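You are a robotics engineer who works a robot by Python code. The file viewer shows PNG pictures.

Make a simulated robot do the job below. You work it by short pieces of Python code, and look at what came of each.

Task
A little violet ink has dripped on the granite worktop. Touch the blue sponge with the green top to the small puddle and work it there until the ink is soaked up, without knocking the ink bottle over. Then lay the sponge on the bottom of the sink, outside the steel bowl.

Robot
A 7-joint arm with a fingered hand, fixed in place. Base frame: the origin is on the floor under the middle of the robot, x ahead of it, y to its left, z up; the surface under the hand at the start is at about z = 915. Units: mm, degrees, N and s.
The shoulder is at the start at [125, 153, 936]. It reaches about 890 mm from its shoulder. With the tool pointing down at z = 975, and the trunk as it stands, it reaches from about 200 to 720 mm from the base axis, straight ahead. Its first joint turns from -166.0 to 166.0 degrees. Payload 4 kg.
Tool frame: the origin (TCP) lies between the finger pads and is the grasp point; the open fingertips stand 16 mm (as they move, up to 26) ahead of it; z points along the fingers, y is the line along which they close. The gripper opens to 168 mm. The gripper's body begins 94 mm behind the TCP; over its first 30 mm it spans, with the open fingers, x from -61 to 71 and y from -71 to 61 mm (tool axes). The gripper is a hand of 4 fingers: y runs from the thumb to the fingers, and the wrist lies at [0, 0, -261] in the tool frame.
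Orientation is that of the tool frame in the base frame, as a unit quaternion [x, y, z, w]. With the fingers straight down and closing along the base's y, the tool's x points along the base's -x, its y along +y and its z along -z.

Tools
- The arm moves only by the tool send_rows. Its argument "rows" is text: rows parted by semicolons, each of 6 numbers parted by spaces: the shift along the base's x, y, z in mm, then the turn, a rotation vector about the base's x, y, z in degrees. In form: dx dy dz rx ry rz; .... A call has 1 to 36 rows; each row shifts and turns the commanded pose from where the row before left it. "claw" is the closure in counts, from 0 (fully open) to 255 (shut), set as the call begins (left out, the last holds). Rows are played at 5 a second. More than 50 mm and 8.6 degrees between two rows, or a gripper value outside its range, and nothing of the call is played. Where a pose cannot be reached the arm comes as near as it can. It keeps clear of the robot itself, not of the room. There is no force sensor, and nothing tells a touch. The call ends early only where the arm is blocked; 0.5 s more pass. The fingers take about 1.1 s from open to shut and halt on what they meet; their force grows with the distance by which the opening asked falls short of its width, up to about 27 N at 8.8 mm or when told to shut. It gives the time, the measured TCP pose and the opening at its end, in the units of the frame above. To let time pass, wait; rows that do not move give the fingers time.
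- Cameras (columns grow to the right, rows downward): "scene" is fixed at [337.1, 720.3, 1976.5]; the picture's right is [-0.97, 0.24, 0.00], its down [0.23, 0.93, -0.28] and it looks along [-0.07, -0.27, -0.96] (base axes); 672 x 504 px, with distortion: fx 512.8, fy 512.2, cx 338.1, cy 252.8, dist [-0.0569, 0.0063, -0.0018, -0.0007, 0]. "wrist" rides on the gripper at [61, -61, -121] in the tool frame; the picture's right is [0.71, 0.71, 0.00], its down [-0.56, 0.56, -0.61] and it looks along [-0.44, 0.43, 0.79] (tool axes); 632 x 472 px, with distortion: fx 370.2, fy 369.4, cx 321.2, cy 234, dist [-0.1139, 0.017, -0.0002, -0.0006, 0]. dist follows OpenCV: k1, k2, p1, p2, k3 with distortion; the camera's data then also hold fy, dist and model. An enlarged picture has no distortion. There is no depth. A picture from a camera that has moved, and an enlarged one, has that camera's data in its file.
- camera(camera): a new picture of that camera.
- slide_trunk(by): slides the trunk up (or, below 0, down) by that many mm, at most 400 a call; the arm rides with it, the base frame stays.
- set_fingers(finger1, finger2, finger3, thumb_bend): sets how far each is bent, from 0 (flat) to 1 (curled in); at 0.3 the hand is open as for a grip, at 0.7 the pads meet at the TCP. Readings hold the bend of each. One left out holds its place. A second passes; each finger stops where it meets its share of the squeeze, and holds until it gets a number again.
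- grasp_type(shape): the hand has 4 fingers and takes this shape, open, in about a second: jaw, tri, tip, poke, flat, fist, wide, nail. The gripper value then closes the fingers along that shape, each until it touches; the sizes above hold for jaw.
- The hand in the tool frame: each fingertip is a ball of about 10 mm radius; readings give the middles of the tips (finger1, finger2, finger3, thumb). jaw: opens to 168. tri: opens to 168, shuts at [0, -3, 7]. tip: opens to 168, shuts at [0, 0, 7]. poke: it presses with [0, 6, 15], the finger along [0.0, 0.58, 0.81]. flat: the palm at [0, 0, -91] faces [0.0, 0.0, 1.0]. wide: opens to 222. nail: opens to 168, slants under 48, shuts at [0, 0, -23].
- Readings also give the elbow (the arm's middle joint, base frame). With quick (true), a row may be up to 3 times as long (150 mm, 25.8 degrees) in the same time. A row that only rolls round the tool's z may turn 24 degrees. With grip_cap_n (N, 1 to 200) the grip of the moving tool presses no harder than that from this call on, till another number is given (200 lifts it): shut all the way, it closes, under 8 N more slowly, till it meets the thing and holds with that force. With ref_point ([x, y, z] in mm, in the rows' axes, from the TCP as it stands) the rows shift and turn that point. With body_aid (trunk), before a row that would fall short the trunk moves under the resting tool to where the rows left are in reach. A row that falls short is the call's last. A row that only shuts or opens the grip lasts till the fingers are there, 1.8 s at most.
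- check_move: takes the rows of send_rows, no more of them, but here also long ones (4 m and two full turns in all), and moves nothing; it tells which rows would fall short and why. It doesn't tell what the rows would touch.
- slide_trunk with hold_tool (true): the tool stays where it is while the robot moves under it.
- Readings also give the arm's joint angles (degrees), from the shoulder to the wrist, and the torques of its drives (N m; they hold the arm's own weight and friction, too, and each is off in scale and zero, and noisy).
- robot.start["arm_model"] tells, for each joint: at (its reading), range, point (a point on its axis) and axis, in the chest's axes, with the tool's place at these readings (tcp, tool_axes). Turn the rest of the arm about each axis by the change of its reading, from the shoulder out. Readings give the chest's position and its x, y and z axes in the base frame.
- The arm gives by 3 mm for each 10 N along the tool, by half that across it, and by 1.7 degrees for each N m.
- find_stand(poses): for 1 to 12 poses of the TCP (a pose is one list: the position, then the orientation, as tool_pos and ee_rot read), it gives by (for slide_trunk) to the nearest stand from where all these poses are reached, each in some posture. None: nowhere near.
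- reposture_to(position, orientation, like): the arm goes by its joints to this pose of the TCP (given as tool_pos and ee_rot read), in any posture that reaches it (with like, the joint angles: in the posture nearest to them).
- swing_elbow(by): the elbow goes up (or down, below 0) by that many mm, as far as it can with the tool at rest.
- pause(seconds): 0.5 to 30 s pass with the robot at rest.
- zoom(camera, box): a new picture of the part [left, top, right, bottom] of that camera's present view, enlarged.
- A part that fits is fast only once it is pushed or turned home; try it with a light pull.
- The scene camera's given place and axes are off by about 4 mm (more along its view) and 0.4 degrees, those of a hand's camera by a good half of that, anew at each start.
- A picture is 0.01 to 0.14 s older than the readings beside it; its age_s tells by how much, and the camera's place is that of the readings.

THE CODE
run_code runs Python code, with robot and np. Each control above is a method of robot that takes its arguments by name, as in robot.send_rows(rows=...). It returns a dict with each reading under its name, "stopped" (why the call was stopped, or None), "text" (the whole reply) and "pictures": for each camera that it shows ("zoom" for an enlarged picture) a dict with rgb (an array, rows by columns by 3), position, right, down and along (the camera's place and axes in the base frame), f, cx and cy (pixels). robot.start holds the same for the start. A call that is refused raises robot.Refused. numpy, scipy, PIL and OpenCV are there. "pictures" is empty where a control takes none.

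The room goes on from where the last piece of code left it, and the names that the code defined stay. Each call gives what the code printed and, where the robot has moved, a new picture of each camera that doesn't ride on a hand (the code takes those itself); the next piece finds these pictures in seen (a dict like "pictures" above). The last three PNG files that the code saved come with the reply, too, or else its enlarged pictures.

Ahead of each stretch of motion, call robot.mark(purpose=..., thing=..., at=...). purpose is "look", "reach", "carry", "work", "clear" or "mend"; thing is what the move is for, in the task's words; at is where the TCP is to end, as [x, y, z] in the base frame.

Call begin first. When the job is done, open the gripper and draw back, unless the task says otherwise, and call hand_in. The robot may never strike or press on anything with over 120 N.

Request:
begin()

```text
The code runs in /workdir/runs/start0.
t: 0.0
tool_pos: [90.4, 408.8, 1145.4]
ee_rot: [0.0, 1.0, 0.0, 0.0]
opening: 167.7
shape: jaw
bend: [0.3, 0.3, 0.3, 0.3]
fingertips: [[93.1, 0.2, 6.8], [-0.1, 93.1, 7.1], [-92.8, 0.6, 7.4], [-0.1, -93.1, 6.7]]
joint angles: [-66.9, -30.8, -7.9, 79.1, 0.2, 108.8, 7.5]
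joint torques: [0.01, 0.14, -5.78, -5.18, 0.02, 0.01, 0.01]
elbow: [123.9, 154.0, 1281.1]
trunk travel left (down, up): [-500.0, 90.0]
chest position: [-0.3, 1.5, 1016.3]
chest axes: [[1.0, -0.0002, 0.0], [0.0002, 1.0, -0.0002], [0.0, 0.0002, 1.0]]
at 0 s; pictures: scene
```

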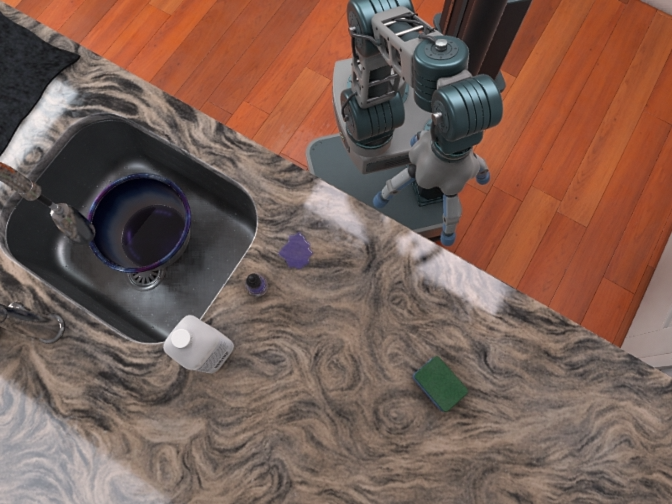

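```python
import numpy as np, cv2
from PIL import Image
print(robot.start.keys())
print(robot.start['text'] if 'text' in robot.start else '')
print(robot.start['arm_model'])
for k,v in robot.start['pictures'].items():
    print(k,{a:(b if a!='rgb' else b.shape) for a,b in v.items()})
z1=robot.zoom(camera='scene',box=[385,335,497,419])['pictures']['zoom']
z2=robot.zoom(camera='scene',box=[220,215,340,305])['pictures']['zoom']
z3=robot.zoom(camera='scene',box=[0,100,340,380])['pictures']['zoom']
print({a:(b if a!='rgb' else b.shape) for a,b in z1.items()})
```

```text
dict_keys(['stopped', 'text', 't', 'tool_pos', 'ee_rot', 'opening', 'shape', 'bend', 'fingertips', 'joint angles', 'joint torques', 'elbow', 'trunk travel left (down, up)', 'chest position', 'chest axes', 'pictures', 'arm_model'])
t: 0.0
tool_pos: [90.4, 408.8, 1145.4]
ee_rot: [0.0, 1.0, 0.0, 0.0]
opening: 167.7
shape: jaw
bend: [0.3, 0.3, 0.3, 0.3]
fingertips: [[93.1, 0.2, 6.8], [-0.1, 93.1, 7.1], [-92.8, 0.6, 7.4], [-0.1, -93.1, 6.7]]
joint angles: [-66.9, -30.8, -7.9, 79.1, 0.2, 108.8, 7.5]
joint torques: [0.01, 0.14, -5.78, -5.18, 0.02, 0.01, 0.01]
elbow: [123.9, 154.0, 1281.1]
trunk travel left (down, up): [-500.0, 90.0]
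chest position: [-0.3, 1.5, 1016.3]
chest axes: [[1.0, -0.0002, 0.0], [0.0002, 1.0, -0.0002], [0.0, 0.0002, 1.0]]
{'at': [-66.88, -30.8, -7.9, 79.1, 0.18, 108.78, 7.51], 'range': [[-164.0, 164.0], [-135.0, 135.0], [-84.0, 118.0], [2.0, 147.0], [-84.0, 84.0], [-115.0, 115.0], [-172.0, 172.0]], 'point': [[60.0, -0.2, -159.7], [125.2, 152.5, -79.7], [125.2, 152.5, 0.1], [125.3, 152.0, 264.8], [100.1, 339.0, 367.0], [90.8, 409.2, 391.2], [90.7, 409.3, 321.2]], 'axis': [[0.0, 0.0002, -1.0], [0.0, 0.0002, -1.0], [-0.991, -0.1337, 0.0], [-0.991, -0.1337, 0.0], [-0.0431, 0.3194, -0.9466], [-0.9914, -0.1307, 0.001], [-0.0011, 0.0002, -1.0]], 'slides': [False, False, False, False, False, False, False], 'tcp': [90.5, 409.3, 130.4], 'tool_axes': [[-1.0, 0.0, 0.0011], [0.0, 1.0, 0.0002], [-0.0011, 0.0002, -1.0]]}
scene {'position': array([ 337.1,  720.3, 1976.5]), 'right': array([-0.972 ,  0.2351,  0.    ]), 'down': array([ 0.2258,  0.9336, -0.2783]), 'along': array([-0.0654, -0.2705, -0.9605]), 'f': 512.8, 'cx': 338.1, 'cy': 252.8, 'fy': 512.2, 'dist': array([-0.0569,  0.0063, -0.0018, -0.0007,  0.    ]), 'model': 'radial', 'age_s': 0.101, 'rgb': (504, 672, 3)}
wrist {'position': array([  30.8,  350.2, 1267.1]), 'right': array([-7.070e-01,  7.072e-01,  6.000e-04]), 'down': array([0.5591, 0.5583, 0.6129]), 'along': array([ 0.4331,  0.4337, -0.7901]), 'f': 370.2, 'cx': 321.2, 'cy': 234.0, 'fy': 369.4, 'dist': array([-0.1139,  0.017 , -0.0002, -0.0006,  0.    ]), 'model': 'radial', 'age_s': 0.072, 'rgb': (472, 632, 3)}
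{'position': array([ 337.1,  720.3, 1976.5]), 'right': array([-0.972 ,  0.2351,  0.    ]), 'down': array([ 0.2258,  0.9336, -0.2783]), 'along': array([-0.0654, -0.2705, -0.9605]), 'f': 3006.5, 'cx': -274.3, 'cy': -483.9, 'age_s': 0.101, 'rgb': (506, 672, 3)}
at 0 s; pictures: 002_zoom.png, 003_zoom.png, 004_zoom.png
```

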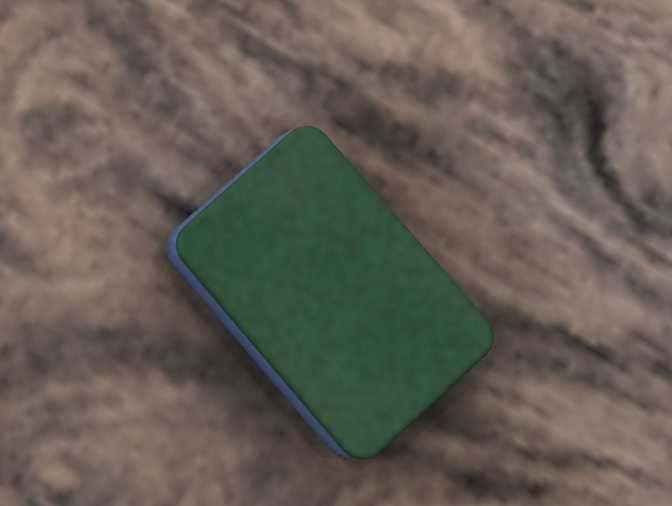

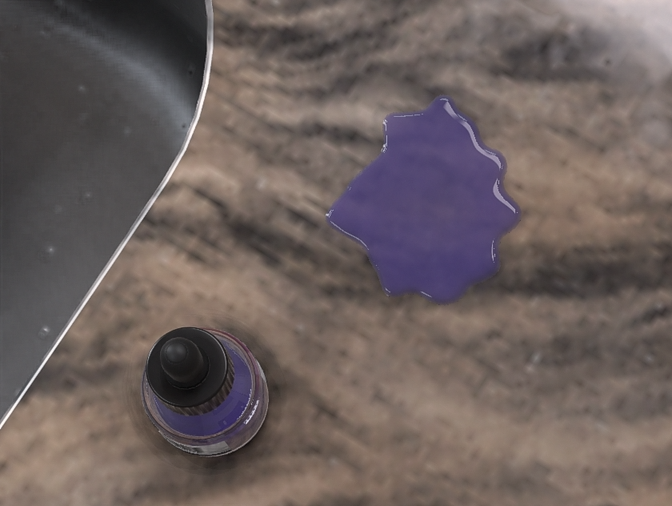

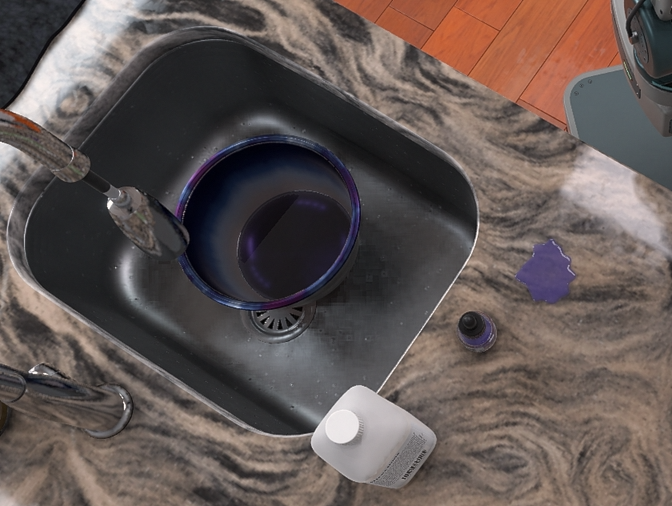

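```python
def ray(p,u,v):
    if 'dist' in p and p['dist'] is not None:
        K=np.array([[p['f'],0,p['cx']],[0,p.get('fy',p['f']),p['cy']],[0,0,1]])
        x,y=cv2.undistortPointsIter(np.array([[[u,v]]],float),K,np.array(p['dist'],float),None,None,(3,100,1e-9))[0,0]
    else:
        x,y=(u-p['cx'])/p['f'],(v-p['cy'])/p['f']
    d=np.array(p['along'])+x*np.array(p['right'])+y*np.array(p['down'])
    return np.array(p['position'],float),d/np.linalg.norm(d)
def hit(p,u,v,z):
    o,d=ray(p,u,v); return o+d*(z-o[2])/d[2]
def proj(p,P):
    q=np.array(P,float)-p['position']
    c=np.array([q@p['right'],q@p['down'],q@p['along']])
    if 'dist' in p:
        K=np.array([[p['f'],0,p['cx']],[0,p.get('fy',p['f']),p['cy']],[0,0,1]])
        return cv2.projectPoints(c[None],np.zeros(3),np.zeros(3),K,np.array(p['dist'],float))[0][0,0]
    return np.array([c[0]/c[2]*p['f']+p['cx'],c[1]/c[2]*p['f']+p['cy']])
def tri(*obs):
    A=np.zeros((3,3));b=np.zeros(3);rs=[]
    for p,u,v in obs:
        o,d=ray(p,u,v);M=np.eye(3)-np.outer(d,d);A+=M;b+=M@o;rs.append((o,M))
    P=np.linalg.solve(A,b)
    return P,[np.linalg.norm(M@(P-o)) for o,M in rs]
def save(p,name,s=1):
    im=Image.fromarray(p['rgb'] if isinstance(p,dict) else p)
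    if s!=1: im=im.resize((int(im.width*s),int(im.height*s)),Image.LANCZOS)
    im.save(name)
np.set_printoptions(precision=1,suppress=True)
w0=robot.camera(camera='wrist')['pictures']['wrist']
save(w0,'w0.png',2)
s0=robot.start['pictures']['scene']
save(s0,'s0.png',2)
for uv in [(305,120),(170,240),(355,465),(500,340)]: print('sp',hit(z1,*uv,945))
for uv in [(425,200),(328,214),(443,96),(520,212),(445,303),(387,295),(385,120)]: print('pud',hit(z2,*uv,915))
print('bottle',hit(z2,210,400,915))
```

```text
sp [126.7 682.1 945. ]
sp [181.8 709.3 945. ]
sp [142.7 792.5 945. ]
sp [ 84.5 766.  945. ]
pud [352.4 395.3 915. ]
pud [390.1 392.  915. ]
pud [336.6 355.5 915. ]
pud [317.8 408.6 915. ]
pud [353.7 437.2 915. ]
pud [374.7 428.9 915. ]
pud [360.7 359.8 915. ]
bottle [448.5 453.3 915. ]
at 0 s; pictures: w0.png, s0.png
```

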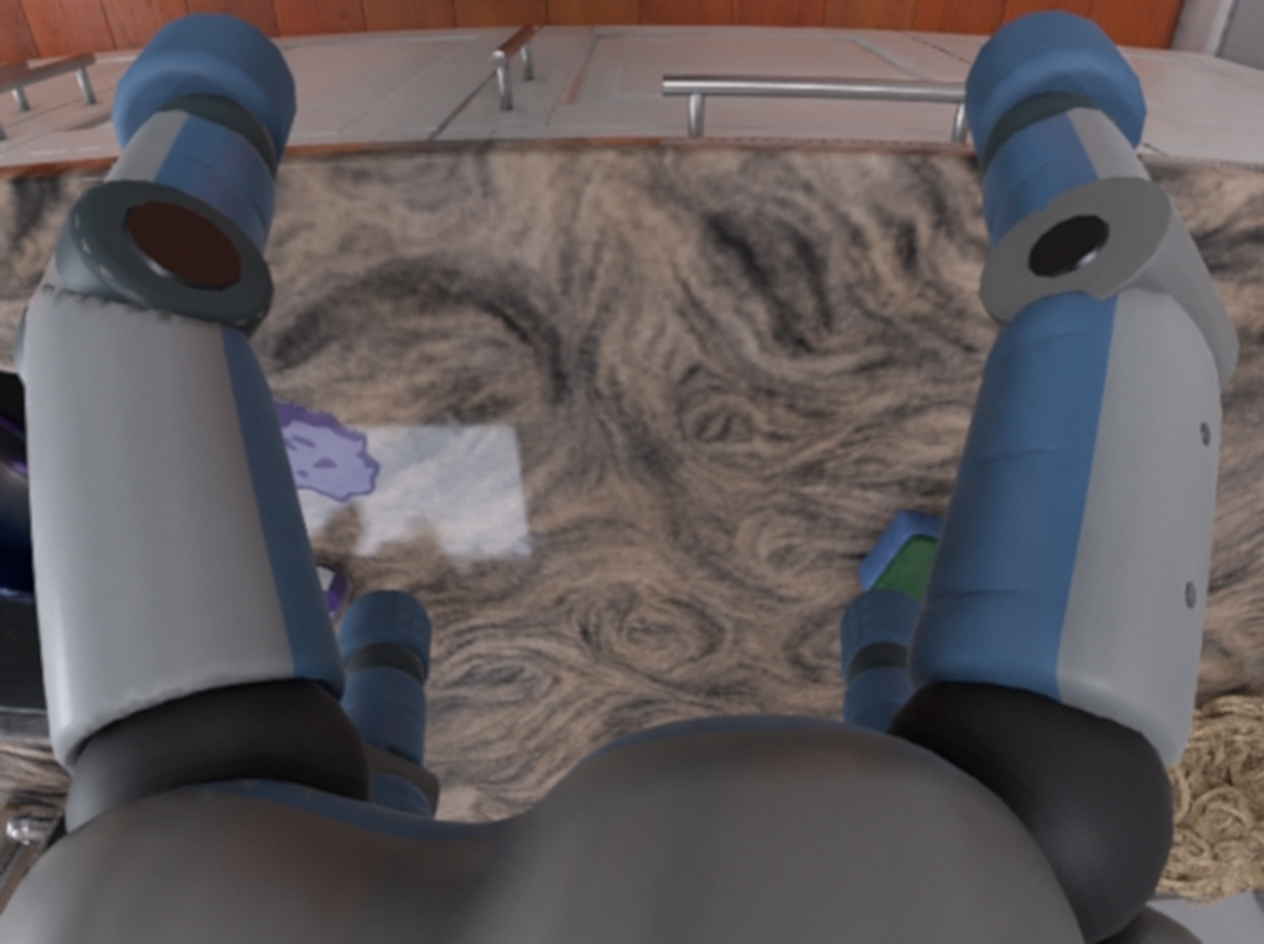

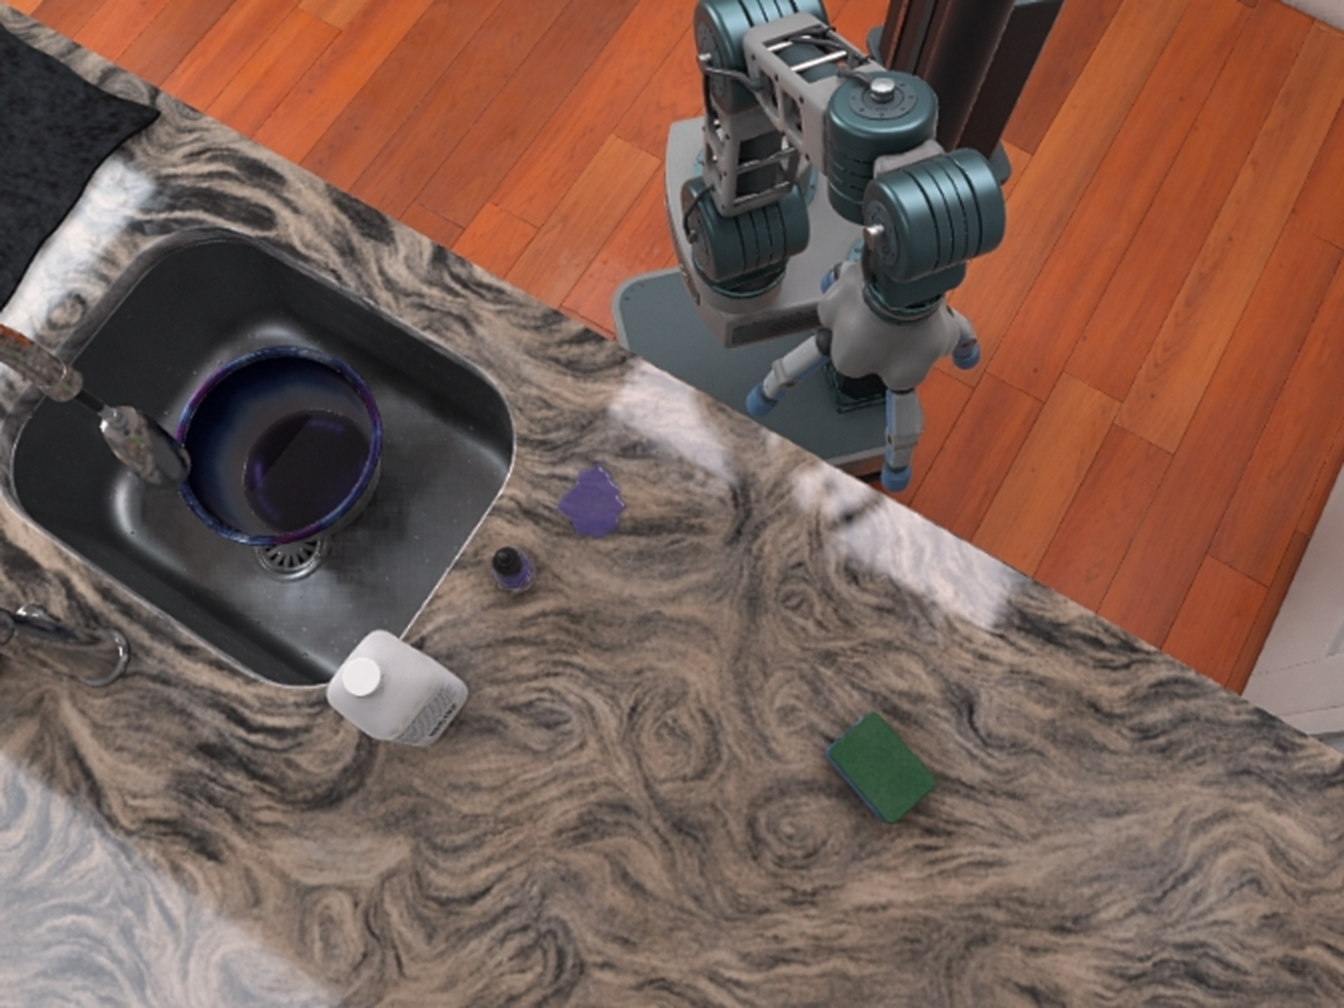

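```python
def projN(p,P):
    q=P-p['position']
    x=q@p['right'];y=q@p['down'];z=q@p['along']
    x=x/z;y=y/z
    if 'dist' in p:
        k1,k2,p1,p2,k3=p['dist'];r2=x*x+y*y
        g=1+k1*r2+k2*r2*r2+k3*r2**3
        x,y=x*g+2*p1*x*y+p2*(r2+2*x*x), y*g+p1*(r2+2*y*y)+2*p2*x*y
    return np.stack([x*p['f']+p['cx'],y*p.get('fy',p['f'])+p['cy']],-1)
def ortho(p,x0,x1,y0,y1,z,s=1.0,grid=50):
    # picture: right = +x, up = +y
    xs=np.arange(x0,x1,1/s);ys=np.arange(y1,y0,-1/s)
    X,Y=np.meshgrid(xs,ys);P=np.stack([X,Y,np.full_like(X,z)],-1)
    uv=projN(p,P).astype(np.float32)
    im=cv2.remap(p['rgb'],uv[...,0],uv[...,1],cv2.INTER_CUBIC).copy()
    if grid:
        ov=im.copy()
        for x in range(int(np.ceil(x0/grid))*grid,int(x1),grid):
            c=int((x-x0)*s);cv2.line(ov,(c,0),(c,im.shape[0]),(255,255,0),1)
        for y in range(int(np.ceil(y0/grid))*grid,int(y1),grid):
            r=int((y1-y)*s);cv2.line(ov,(0,r),(im.shape[1],r),(255,255,0),1)
        im=cv2.addWeighted(ov,.25,im,.75,0)
        for x in range(int(np.ceil(x0/grid))*grid,int(x1),grid):
            cv2.putText(im,str(x),(int((x-x0)*s)+2,12),0,.4,(255,255,255),1)
        for y in range(int(np.ceil(y0/grid))*grid,int(y1),grid):
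            cv2.putText(im,str(y),(2,int((y1-y)*s)-2),0,.4,(255,255,255),1)
    return im
save(ortho(s0,0,1050,-100,900,915,1.2),'o1.png')
save(ortho(w0,0,600,300,900,915,1.6),'o2.png')
z4=robot.zoom(camera='scene',box=[90,170,290,380])['pictures']['zoom']
save(z4,'z4.png',2)
print(z4['rgb'].shape)
```

```text
(506, 672, 3)
at 0 s; pictures: o1.png, o2.png, z4.png
```

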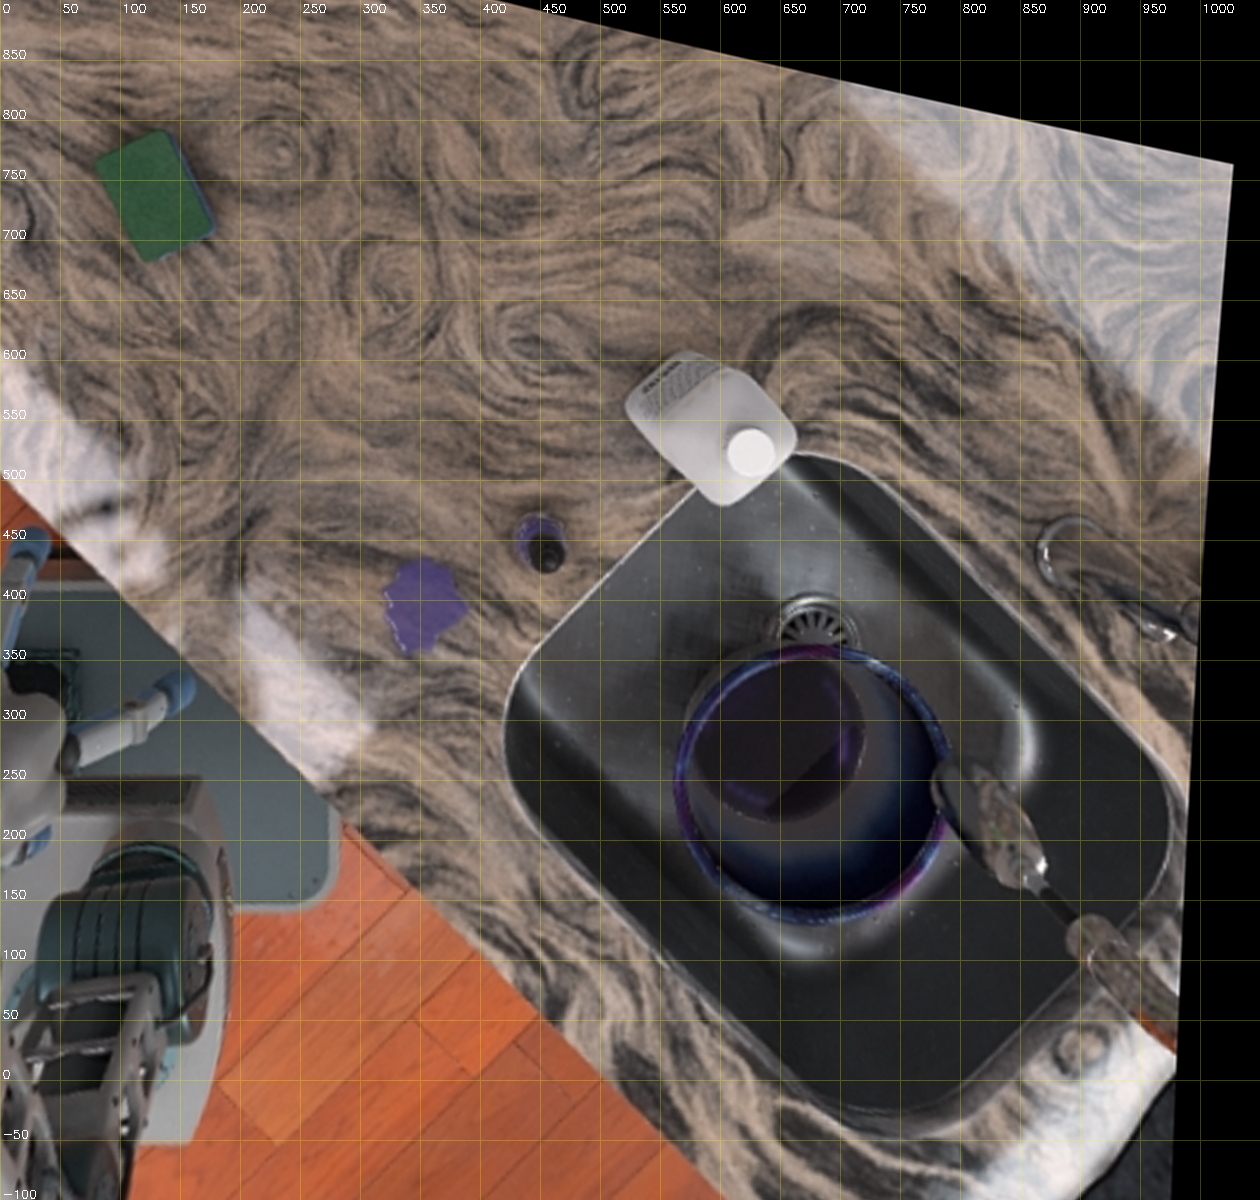

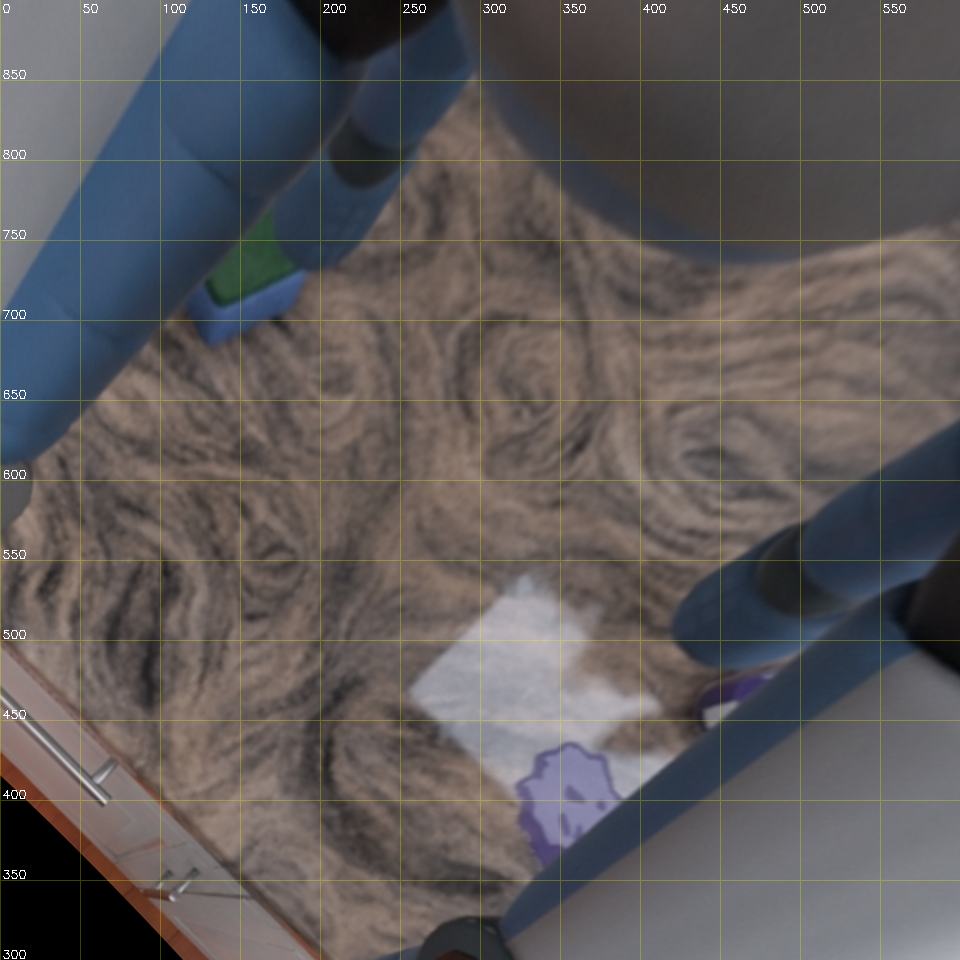

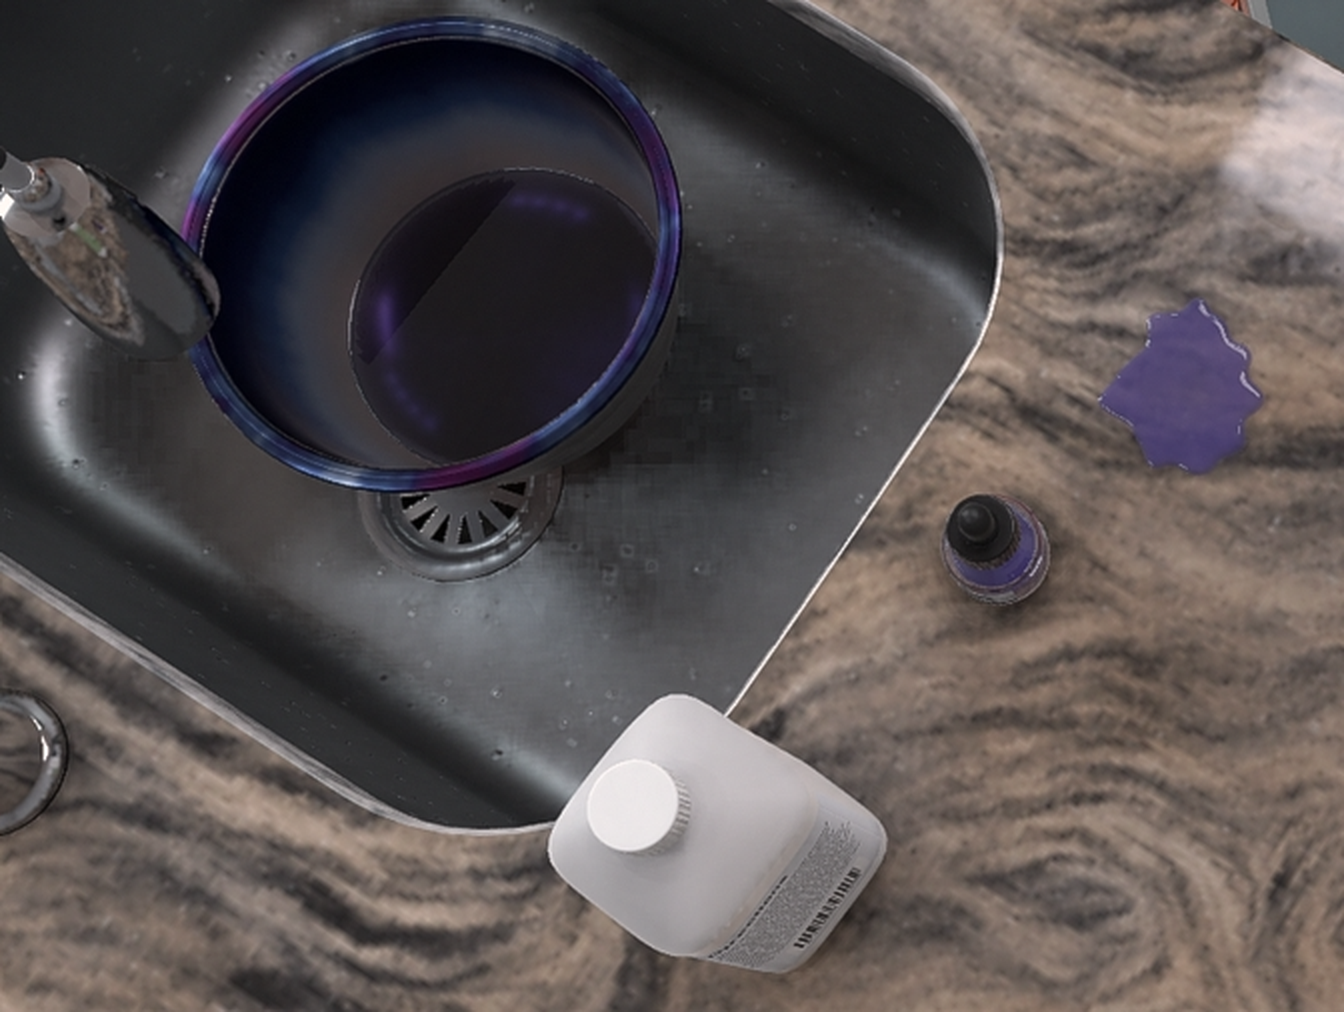

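```python
from scipy.spatial.transform import Rotation as R, Slerp
R0=R.from_quat([0,1,0,0])
def ori(yaw,lean=0,ldir=84):
    # fingers lean outward (toward ldir) by lean degrees
    a=np.radians(ldir); ax=np.array([np.sin(a),-np.cos(a),0])
    return R.from_rotvec(ax*np.radians(lean))*R.from_euler('z',yaw,degrees=True)*R0
print(ori(26.5,10).apply([0,0,1])*100)
for lean in [0,3,5,7,8,10,12,15,20]:
    for off in [0,12]:
        P=[134-off*np.cos(np.radians(84)),737-off*np.sin(np.radians(84)),949]
        try:
            r=robot.find_stand(poses=[P+list(ori(26.5,lean).as_quat())])
            print(lean,off,r['text'][:200].replace('\n',' | '))
        except robot.Refused as e: print(lean,off,'ref',e)
uv=proj(w0,[140,700,930]);print(uv)
zw=robot.zoom(camera='wrist',box=[410,240,500,310])['pictures']['zoom']
save(zw,'zw.png',1.5)
```

```text
[  1.8  17.3 -98.5]
0 0 by: None
0 12 by: None
3 0 by: None
3 12 by: None
5 0 by: None
5 12 by: None
7 0 by: None
7 12 by: None
8 0 by: None
8 12 by: None
10 0 by: None
10 12 by: 0.0
12 0 by: 0.0
12 12 by: 0.0
15 0 by: 0.0
15 12 by: 0.0
20 0 by: 0.0
20 12 by: 0.0
[454.1 272.8]
at 0 s; pictures: scene, zw.png
```

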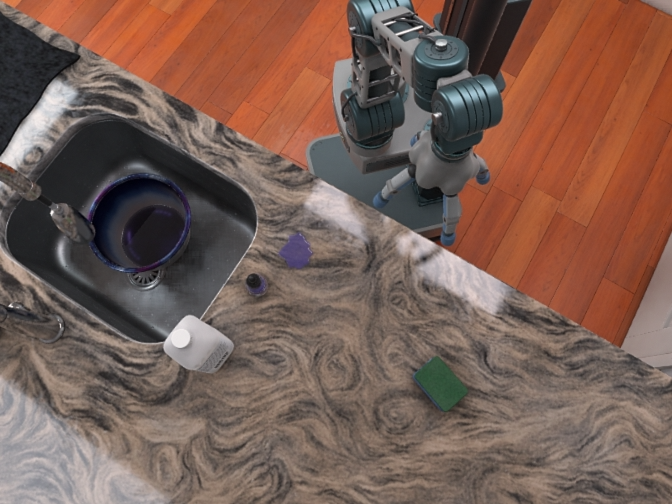

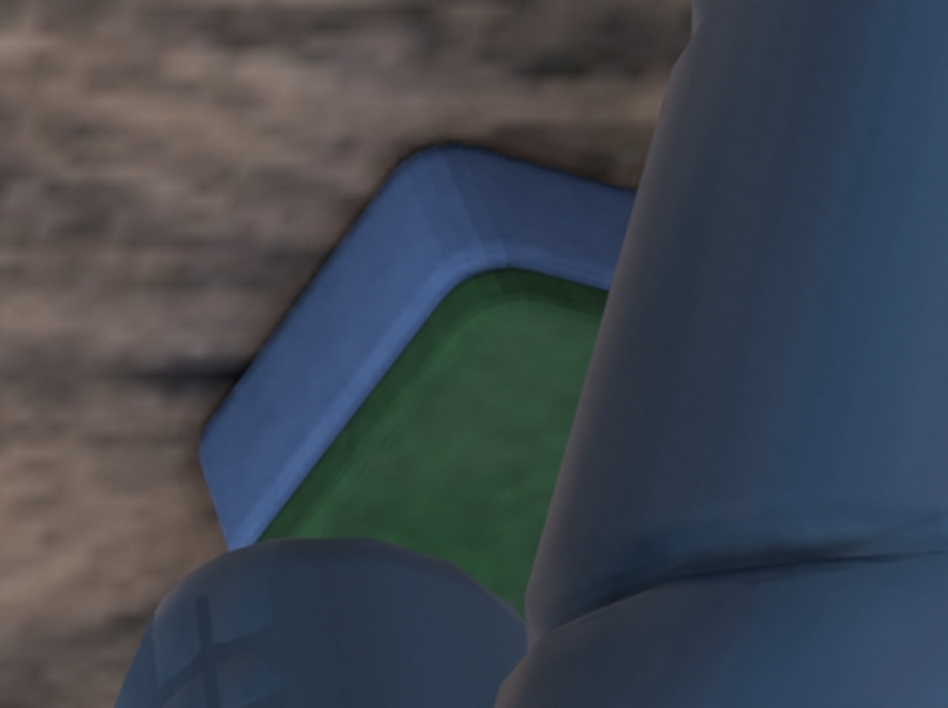

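```python
b=hit(zw,435/1.5,145/1.5,916);print('base corner',b)
for uv in [(490,262),(515,300)]:
    o,d=ray(zw,uv[0]/1.5,uv[1]/1.5)
    t=((b-o)[:2]@d[:2])/(d[:2]@d[:2]);print(o+t*d)
print(hit(zw,200/1.5,445/1.5,916))
cur=robot.start
def rows_to(p0,r0,wps,step=40,astep=7):
    rows=[];p=np.array(p0,float);r=r0
    for P,Q in wps:
        P=np.array(P,float);d=P-p;w=np.degrees((Q*r.inv()).as_rotvec())
        n=max(1,int(np.ceil(max(np.linalg.norm(d)/step,np.linalg.norm(w)/astep))))
        for i in range(n): rows.append(np.r_[d/n,w/n])
        p=P;r=Q
    return rows
def fmt(rows): return '; '.join(' '.join('%.3f'%x for x in r) for r in rows)
p0=np.array(cur['tool_pos']);r0=R.from_quat(cur['ee_rot'])
for lean in [5,8,10,12,14,16,20]:
    rows=rows_to(p0,r0,[([125,660,1020],ori(26.5,lean)),([134,737,949],ori(26.5,lean))],step=50,astep=8)
    print(lean,len(rows),robot.check_move(rows=fmt(rows))['text'][:700])
```

```text
base corner [128.6 684.9 916. ]
[128.2 685.  938.3]
[127.3 685.3 945.6]
[181.8 709.2 916. ]
5 9 would fall short: row 8, 9 (row 8: the arm can't take that pose from this posture; short by 36.0 mm and 0.0 degrees; no clear posture reaches the last pose from here; it does with the tool turned by [13.0, 7.0, 1.0] degrees about the base axes; with body_aid the robot looks for a place from which the rows are in reach)
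fingertips at the last pose, as now bent (base frame): [[51.0, 697.0, 938.0], [93.0, 822.0, 950.0], [218.0, 780.0, 947.0], [176.0, 656.0, 936.0]]
8 9 would fall short: row 8, 9 (row 8: the arm can't take that pose from this posture; short by 6.0 mm and 0.0 degrees; no clear posture reaches the last pose from here; it does with the tool turned by [13.0, 7.0, 1.0] degrees about the base axes; with body_aid the robot looks for a place from which the rows are in reach)
fingertips at the last pose, as now bent (base frame): [[51.0, 698.0, 936.0], [93.0, 821.0, 954.0], [218.0, 780.0, 950.0], [176.0, 657.0, 932.0]]
10 9 would fall short: row 9 (row 9: the arm can't take that pose from this posture; short by 21.0 mm and 0.0 degrees; the last pose is in reach with the trunk moved by 50.0 mm; with body_aid the robot looks for a place from which the rows are in reach)
fingertips at the last pose, as now bent (base frame): [[51.0, 698.0, 934.0], [93.0, 821.0, 956.0], [218.0, 780.0, 951.0], [176.0, 657.0, 929.0]]
12 9 every row is in reach
fingertips at the last pose, as now bent (base frame): [[51.0, 699.0, 933.0], [93.0, 821.0, 959.0], [218.0, 780.0, 953.0], [176.0, 658.0, 927.0]]
14 9 every row is in reach
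fingertips at the last pose, as now bent (base frame): [[51.0, 700.0, 931.0], [93.0, 821.0, 962.0], [218.0, 780.0, 955.0], [176.0, 659.0, 924.0]]
16 9 every row is in reach
fingertips at the last pose, as now bent (base frame): [[51.0, 700.0, 929.0], [93.0, 820.0, 965.0], [218.0, 780.0, 957.0], [176.0, 660.0, 921.0]]
20 9 every row is in reach
fingertips at the last pose, as now bent (base frame): [[52.0, 702.0, 926.0], [93.0, 819.0, 970.0], [217.0, 779.0, 960.0], [177.0, 662.0, 916.0]]
at 0 s; pictures: scene
```

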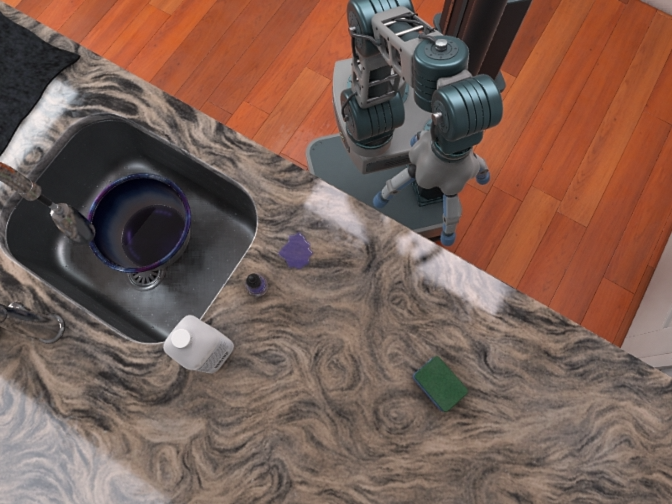

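```python
robot.mark(purpose='reach',thing='the blue sponge with the green top',at=[130,723,950])
cur=robot.slide_trunk(by=90,hold_tool=True)
print(cur['text'])
p0=np.array(cur['tool_pos']);r0=R.from_quat(cur['ee_rot'])
for lean,off in [(5,20),(5,25),(6,15),(6,20),(7,10),(7,15),(8,5),(8,10),(9,0),(9,5),(10,0)]:
    Q=ori(26.5,lean/np.cos(np.radians(84-63)),63)
    P=[134-off*np.cos(np.radians(84)),737-off*np.sin(np.radians(84)),950]
    rows=rows_to(p0,r0,[([122,680,1030],Q),(P,Q)],step=50,astep=8)
    print(lean,off,len(rows),robot.check_move(rows=fmt(rows))['text'][:130].replace('\n',' | '))
```

```text
t: 2.0
tool_pos: [90.2, 408.6, 1145.2]
ee_rot: [0.0, 1.0, 0.0, 0.0]
opening: 167.7
shape: jaw
bend: [0.3, 0.3, 0.3, 0.3]
fingertips: [[93.1, 0.2, 6.8], [-0.1, 93.1, 7.1], [-92.8, 0.6, 7.4], [-0.1, -93.1, 6.7]]
joint angles: [-65.2, -33.9, -13.1, 102.8, 1.7, 90.3, 7.4]
joint torques: [-0.2, -0.02, -5.42, -5.8, -0.05, 0.06, 0.05]
elbow: [132.4, 126.2, 1370.0]
trunk travel left (down, up): [-590.0, 0.0]
chest position: [-0.6, -0.1, 1105.2]
chest axes: [[1.0, 0.0, 0.0002], [0.0, 1.0, -0.0001], [-0.0002, 0.0001, 1.0]]
5 20 8 every row is in reach | fingertips at the last pose, as now bent (base frame): [[49.0, 677.0, 937.0], [91.0, 802.0, 949.0], [216.0, 
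5 25 8 every row is in reach | fingertips at the last pose, as now bent (base frame): [[49.0, 672.0, 937.0], [90.0, 797.0, 949.0], [215.0, 
6 15 8 every row is in reach | fingertips at the last pose, as now bent (base frame): [[50.0, 682.0, 936.0], [91.0, 806.0, 950.0], [216.0, 
6 20 8 every row is in reach | fingertips at the last pose, as now bent (base frame): [[50.0, 678.0, 936.0], [91.0, 802.0, 950.0], [216.0, 
7 10 8 every row is in reach | fingertips at the last pose, as now bent (base frame): [[51.0, 688.0, 934.0], [92.0, 811.0, 951.0], [217.0, 
7 15 8 every row is in reach | fingertips at the last pose, as now bent (base frame): [[50.0, 683.0, 934.0], [91.0, 806.0, 951.0], [216.0, 
8 5 8 every row is in reach | fingertips at the last pose, as now bent (base frame): [[51.0, 693.0, 933.0], [92.0, 816.0, 952.0], [217.0, 
8 10 8 every row is in reach | fingertips at the last pose, as now bent (base frame): [[51.0, 688.0, 933.0], [92.0, 811.0, 952.0], [217.0, 
9 0 8 every row is in reach | fingertips at the last pose, as now bent (base frame): [[52.0, 698.0, 932.0], [93.0, 821.0, 953.0], [218.0, 
9 5 8 every row is in reach | fingertips at the last pose, as now bent (base frame): [[51.0, 693.0, 932.0], [92.0, 816.0, 953.0], [217.0, 
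10 0 8 every row is in reach | fingertips at the last pose, as now bent (base frame): [[52.0, 699.0, 930.0], [93.0, 821.0, 955.0], [218.0,
at 2 s; pictures: scene
```

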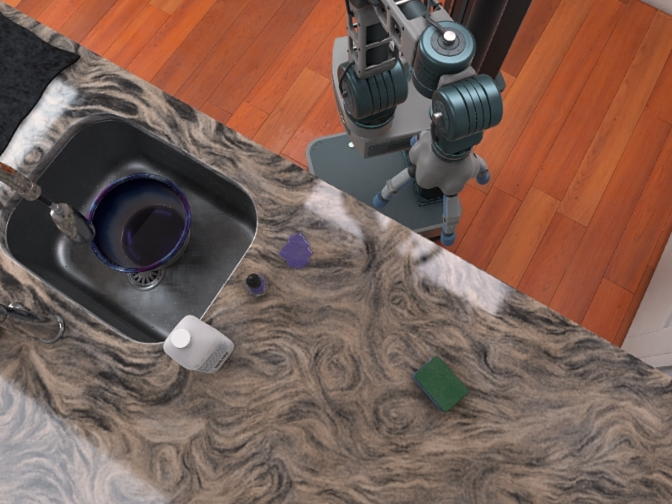

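```python
for lean,off in [(3,20),(4,15),(4,20),(5,10),(5,15),(6,5),(6,10),(7,0),(7,5),(8,0)]:
    Q=ori(26.5,lean/np.cos(np.radians(84-63)),63)
    P=[134-off*np.cos(np.radians(84)),737-off*np.sin(np.radians(84)),950]
    rows=rows_to(p0,r0,[([122,680,1020],Q),(P,Q)],step=50,astep=8)
    print(lean,off,len(rows),robot.check_move(rows=fmt(rows))['text'][:130].replace('\n',' | '))
```

```text
3 20 9 every row is in reach | fingertips at the last pose, as now bent (base frame): [[49.0, 677.0, 940.0], [91.0, 802.0, 947.0], [215.0, 
4 15 9 would fall short: row 9 (row 9: the arm can't take that pose from this posture; short by 11.0 mm and 0.0 degrees; no clear posture
4 20 9 every row is in reach | fingertips at the last pose, as now bent (base frame): [[49.0, 678.0, 938.0], [91.0, 802.0, 948.0], [215.0, 
5 10 9 would fall short: row 9 (row 9: the arm can't take that pose from this posture; short by 12.0 mm and 0.0 degrees; no clear posture
5 15 9 every row is in reach | fingertips at the last pose, as now bent (base frame): [[50.0, 683.0, 937.0], [91.0, 807.0, 949.0], [216.0, 
6 5 9 would fall short: row 9 (row 9: the arm can't take that pose from this posture; short by 12.0 mm and 0.0 degrees; no clear posture
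6 10 9 every row is in reach | fingertips at the last pose, as now bent (base frame): [[50.0, 688.0, 936.0], [92.0, 812.0, 950.0], [216.0, 
7 0 9 would fall short: row 9 (row 9: the arm can't take that pose from this posture; short by 13.0 mm and 0.0 degrees; no clear posture
7 5 9 every row is in reach | fingertips at the last pose, as now bent (base frame): [[51.0, 693.0, 934.0], [92.0, 817.0, 951.0], [217.0, 
8 0 9 every row is in reach | fingertips at the last pose, as now bent (base frame): [[52.0, 698.0, 933.0], [93.0, 822.0, 952.0], [217.0,
at 2 s; pictures: scene
```

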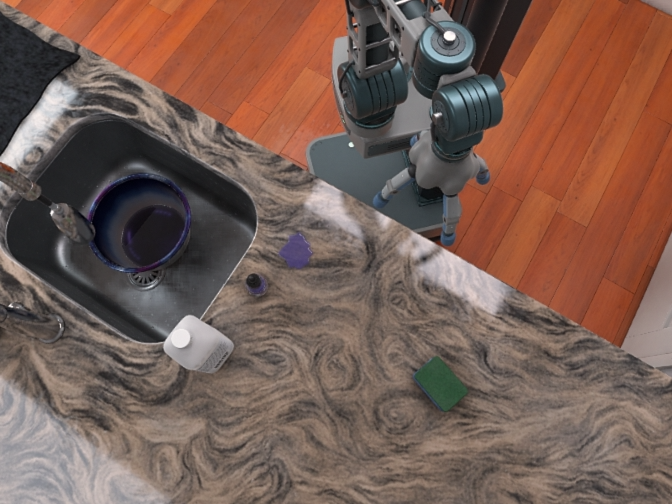

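```python
from scipy.interpolate import CubicSpline, PchipInterpolator
cmdP=np.array(cur['tool_pos'],float);cmdR=R.from_quat(cur['ee_rot'])
def path(wps,Q=None,step=38,astep=7,p0=None,r0=None,nmin=2):
    p0=cmdP if p0 is None else p0; r0=cmdR if r0 is None else r0
    Q=r0 if Q is None else Q
    pts=np.array([p0]+[np.array(w,float) for w in wps])
    s=np.r_[0,np.cumsum(np.linalg.norm(np.diff(pts,axis=0),axis=1))]
    f=PchipInterpolator(s,pts,axis=0)
    w=np.degrees((Q*r0.inv()).as_rotvec())
    n=max(nmin,int(np.ceil(1.25*max(s[-1]/step,np.linalg.norm(w)/astep))))
    t=np.linspace(0,1,n+1); e=0.5*t+0.5*(3*t**2-2*t**3)
    P=f(e*s[-1])
    return [np.r_[P[i+1]-P[i],w*(e[i+1]-e[i])] for i in range(n)]
def go(rows,**kw):
    global cur,cmdP,cmdR
    cur=robot.send_rows(rows=fmt(rows),**kw)
    for r in rows:
        cmdP=cmdP+r[:3]; cmdR=R.from_rotvec(np.radians(r[3:]))*cmdR
    print(cur['text']);print('cmd',cmdP,'stopped',cur['stopped'])
    return cur
Qg=ori(26.5,7.5,63)
rows=path([[112,580,1100],[124,690,1015]],Qg)
print(np.array(rows));print(robot.check_move(rows=fmt(rows))['text'])
robot.mark(purpose='reach',thing='the blue sponge with the green top',at=[133,727,950])
go(rows)
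w1=robot.camera(camera='wrist')['pictures']['wrist'];save(w1,'w1.png',2)
```

```text
[[  2.6  19.   -1.5   0.3  -0.3   1.5]
 [  3.3  25.2  -3.5   0.4  -0.4   2. ]
 [  3.8  29.5  -6.3   0.5  -0.5   2.5]
 [  4.1  31.9  -9.1   0.6  -0.5   2.8]
 [  4.   32.6 -11.5   0.6  -0.5   2.9]
 [  3.8  31.9 -12.8   0.7  -0.6   3. ]
 [  3.4  29.9 -15.4   0.6  -0.5   2.9]
 [  3.   26.9 -18.9   0.6  -0.5   2.8]
 [  2.5  23.  -19.7   0.5  -0.5   2.5]
 [  1.9  18.4 -17.8   0.4  -0.4   2. ]
 [  1.3  13.1 -13.7   0.3  -0.3   1.5]]
every row is in reach
fingertips at the last pose, as now bent (base frame): [[42.0, 651.0, 999.0], [83.0, 775.0, 1016.0], [207.0, 733.0, 1019.0], [166.0, 609.0, 1002.0]]
t: 4.6
tool_pos: [125.4, 690.6, 1017.2]
ee_rot: [-0.227, 0.972, 0.049, 0.04]
opening: 167.7
shape: jaw
bend: [0.3, 0.3, 0.3, 0.3]
fingertips: [[93.1, 0.2, 6.8], [-0.1, 93.1, 7.1], [-92.8, 0.6, 7.4], [-0.1, -93.1, 6.7]]
joint angles: [-76.6, -14.5, 46.1, 48.2, 17.3, 78.6, -42.6]
joint torques: [0.1, -0.49, -16.69, -5.82, -0.03, -0.23, 0.04]
elbow: [92.9, 373.5, 1263.9]
joints allow a turn about the tool's z of: [250.0, -130.0]
trunk travel left (down, up): [-590.0, 0.0]
chest position: [-0.3, -0.1, 1104.9]
chest axes: [[1.0, 0.0, -0.0001], [0.0, 1.0, -0.0001], [0.0001, 0.0001, 1.0]]
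cmd [ 124.  690. 1015.] stopped None
at 5 s; pictures: scene, w1.png
```

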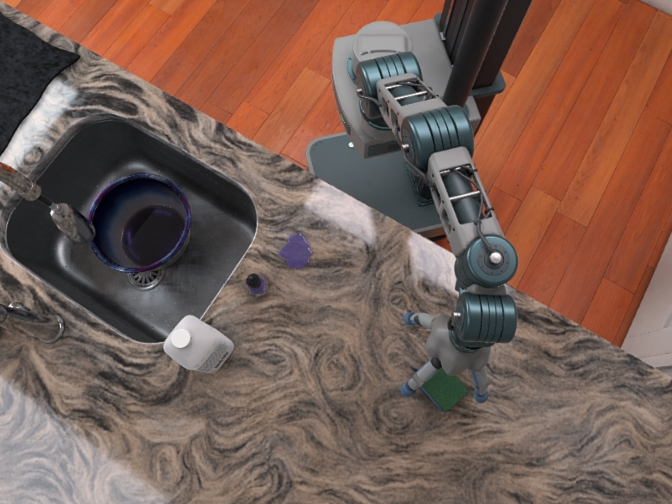

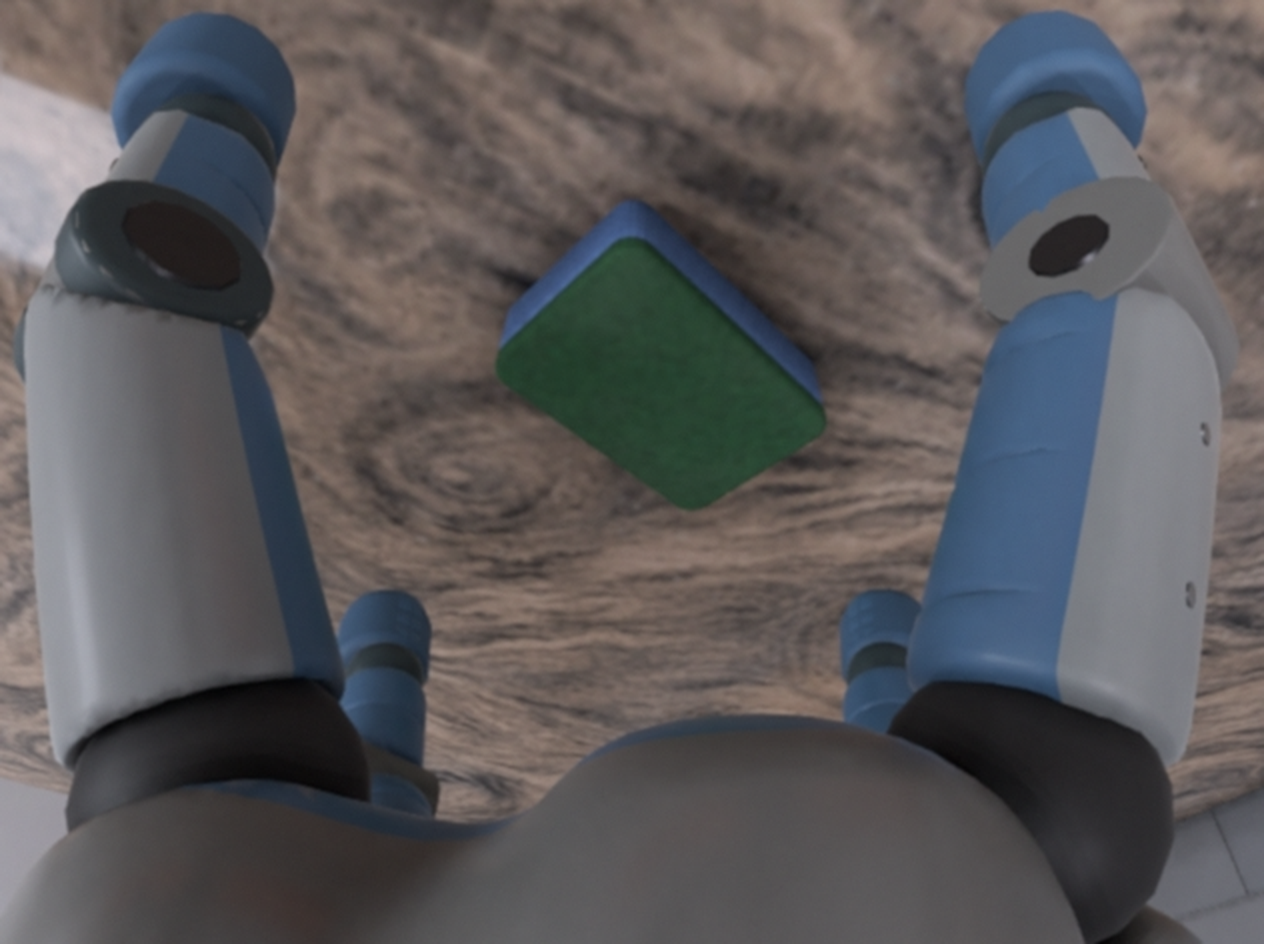

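```python
def green_rect(p,z):
    im=p['rgb'].astype(int)
    m=((im[...,1]>im[...,0]+10)&(im[...,1]>im[...,2]+3)).astype(np.uint8)
    m=cv2.morphologyEx(m,cv2.MORPH_OPEN,np.ones((3,3),np.uint8))
    cs,_=cv2.findContours(m,cv2.RETR_EXTERNAL,cv2.CHAIN_APPROX_NONE)
    c=max(cs,key=cv2.contourArea)[:,0,:]
    pts=np.array([hit(p,u,v,z)[:2] for u,v in c[::2]],np.float32)
    return cv2.minAreaRect(pts)
zz=robot.zoom(camera='wrist',box=[230,90,430,265])['pictures']['zoom']
for z in [940,945,950]:
    print(z,green_rect(zz,z),green_rect(z1,z))
# worktop height by matching texture
def gray(p,box,z,s=1.0): return cv2.cvtColor(ortho(p,*box,z,s,0),cv2.COLOR_RGB2GRAY).astype(np.float32)
def hp(a): return cv2.GaussianBlur(a,(0,0),1.5)-cv2.GaussianBlur(a,(0,0),8)
def match(pa,pb,box,z,m=12):
    a=hp(gray(pa,[box[0]-m,box[1]+m,box[2]-m,box[3]+m],z));b=hp(gray(pb,box,z))
    r=cv2.matchTemplate(a,b,cv2.TM_CCOEFF_NORMED);j,i=np.unravel_index(r.argmax(),r.shape)
    def sub(l,c,rr): return 0.5*(l-rr)/(l-2*c+rr)
    di=sub(*r[j,i-1:i+2]) if 0<i<r.shape[1]-1 else 0; dj=sub(*r[j-1:j+2,i]) if 0<j<r.shape[0]-1 else 0
    return round(float(i+di-m),1),round(float(m-j-dj),1),round(float(r.max()),2)
for z in [910,913,915,917,920]:
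    print(z,match(w0,w1,[130,200,620,670],z),match(w0,w1,[200,250,670,715],z),match(s0,w1,[130,200,620,670],z),match(s0,w1,[190,260,750,850],z))
save(ortho(w1,0,300,580,900,915,3),'o3.png')
```

```text
940 ((136.49310302734375, 743.3170166015625), (68.4358139038086, 98.84395599365234), 26.248977661132812) ((132.3126678466797, 737.7018432617188), (65.28475952148438, 94.93368530273438), 26.239238739013672)
945 ((135.28761291503906, 739.3718872070312), (66.59813690185547, 96.18972778320312), 26.248891830444336) ((133.30050659179688, 737.617919921875), (64.9698257446289, 94.47573852539062), 26.239242553710938)
950 ((134.0821075439453, 735.4267578125), (64.76043701171875, 93.53546905517578), 26.248979568481445) ((134.28842163085938, 737.5339965820312), (64.6549072265625, 94.01773834228516), 26.239259719848633)
910 (1.0, -1.1, 0.69) (-0.3, -1.1, 0.96) (-4.8, -5.1, 0.66) (-6.4, -8.1, 0.92)
913 (0.9, -3.0, 0.68) (0.1, -2.6, 0.96) (-2.9, -4.5, 0.66) (-4.3, -5.3, 0.92)
915 (0.8, -4.2, 0.67) (0.3, -3.6, 0.96) (-2.1, -4.0, 0.67) (-2.9, -3.4, 0.91)
917 (0.6, -5.4, 0.65) (0.5, -4.6, 0.95) (-1.3, -3.4, 0.66) (-1.3, -1.5, 0.9)
920 (0.6, -7.2, 0.65) (0.6, -6.3, 0.94) (0.2, -2.1, 0.66) (1.1, 1.5, 0.91)
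at 5 s; pictures: o3.png
```

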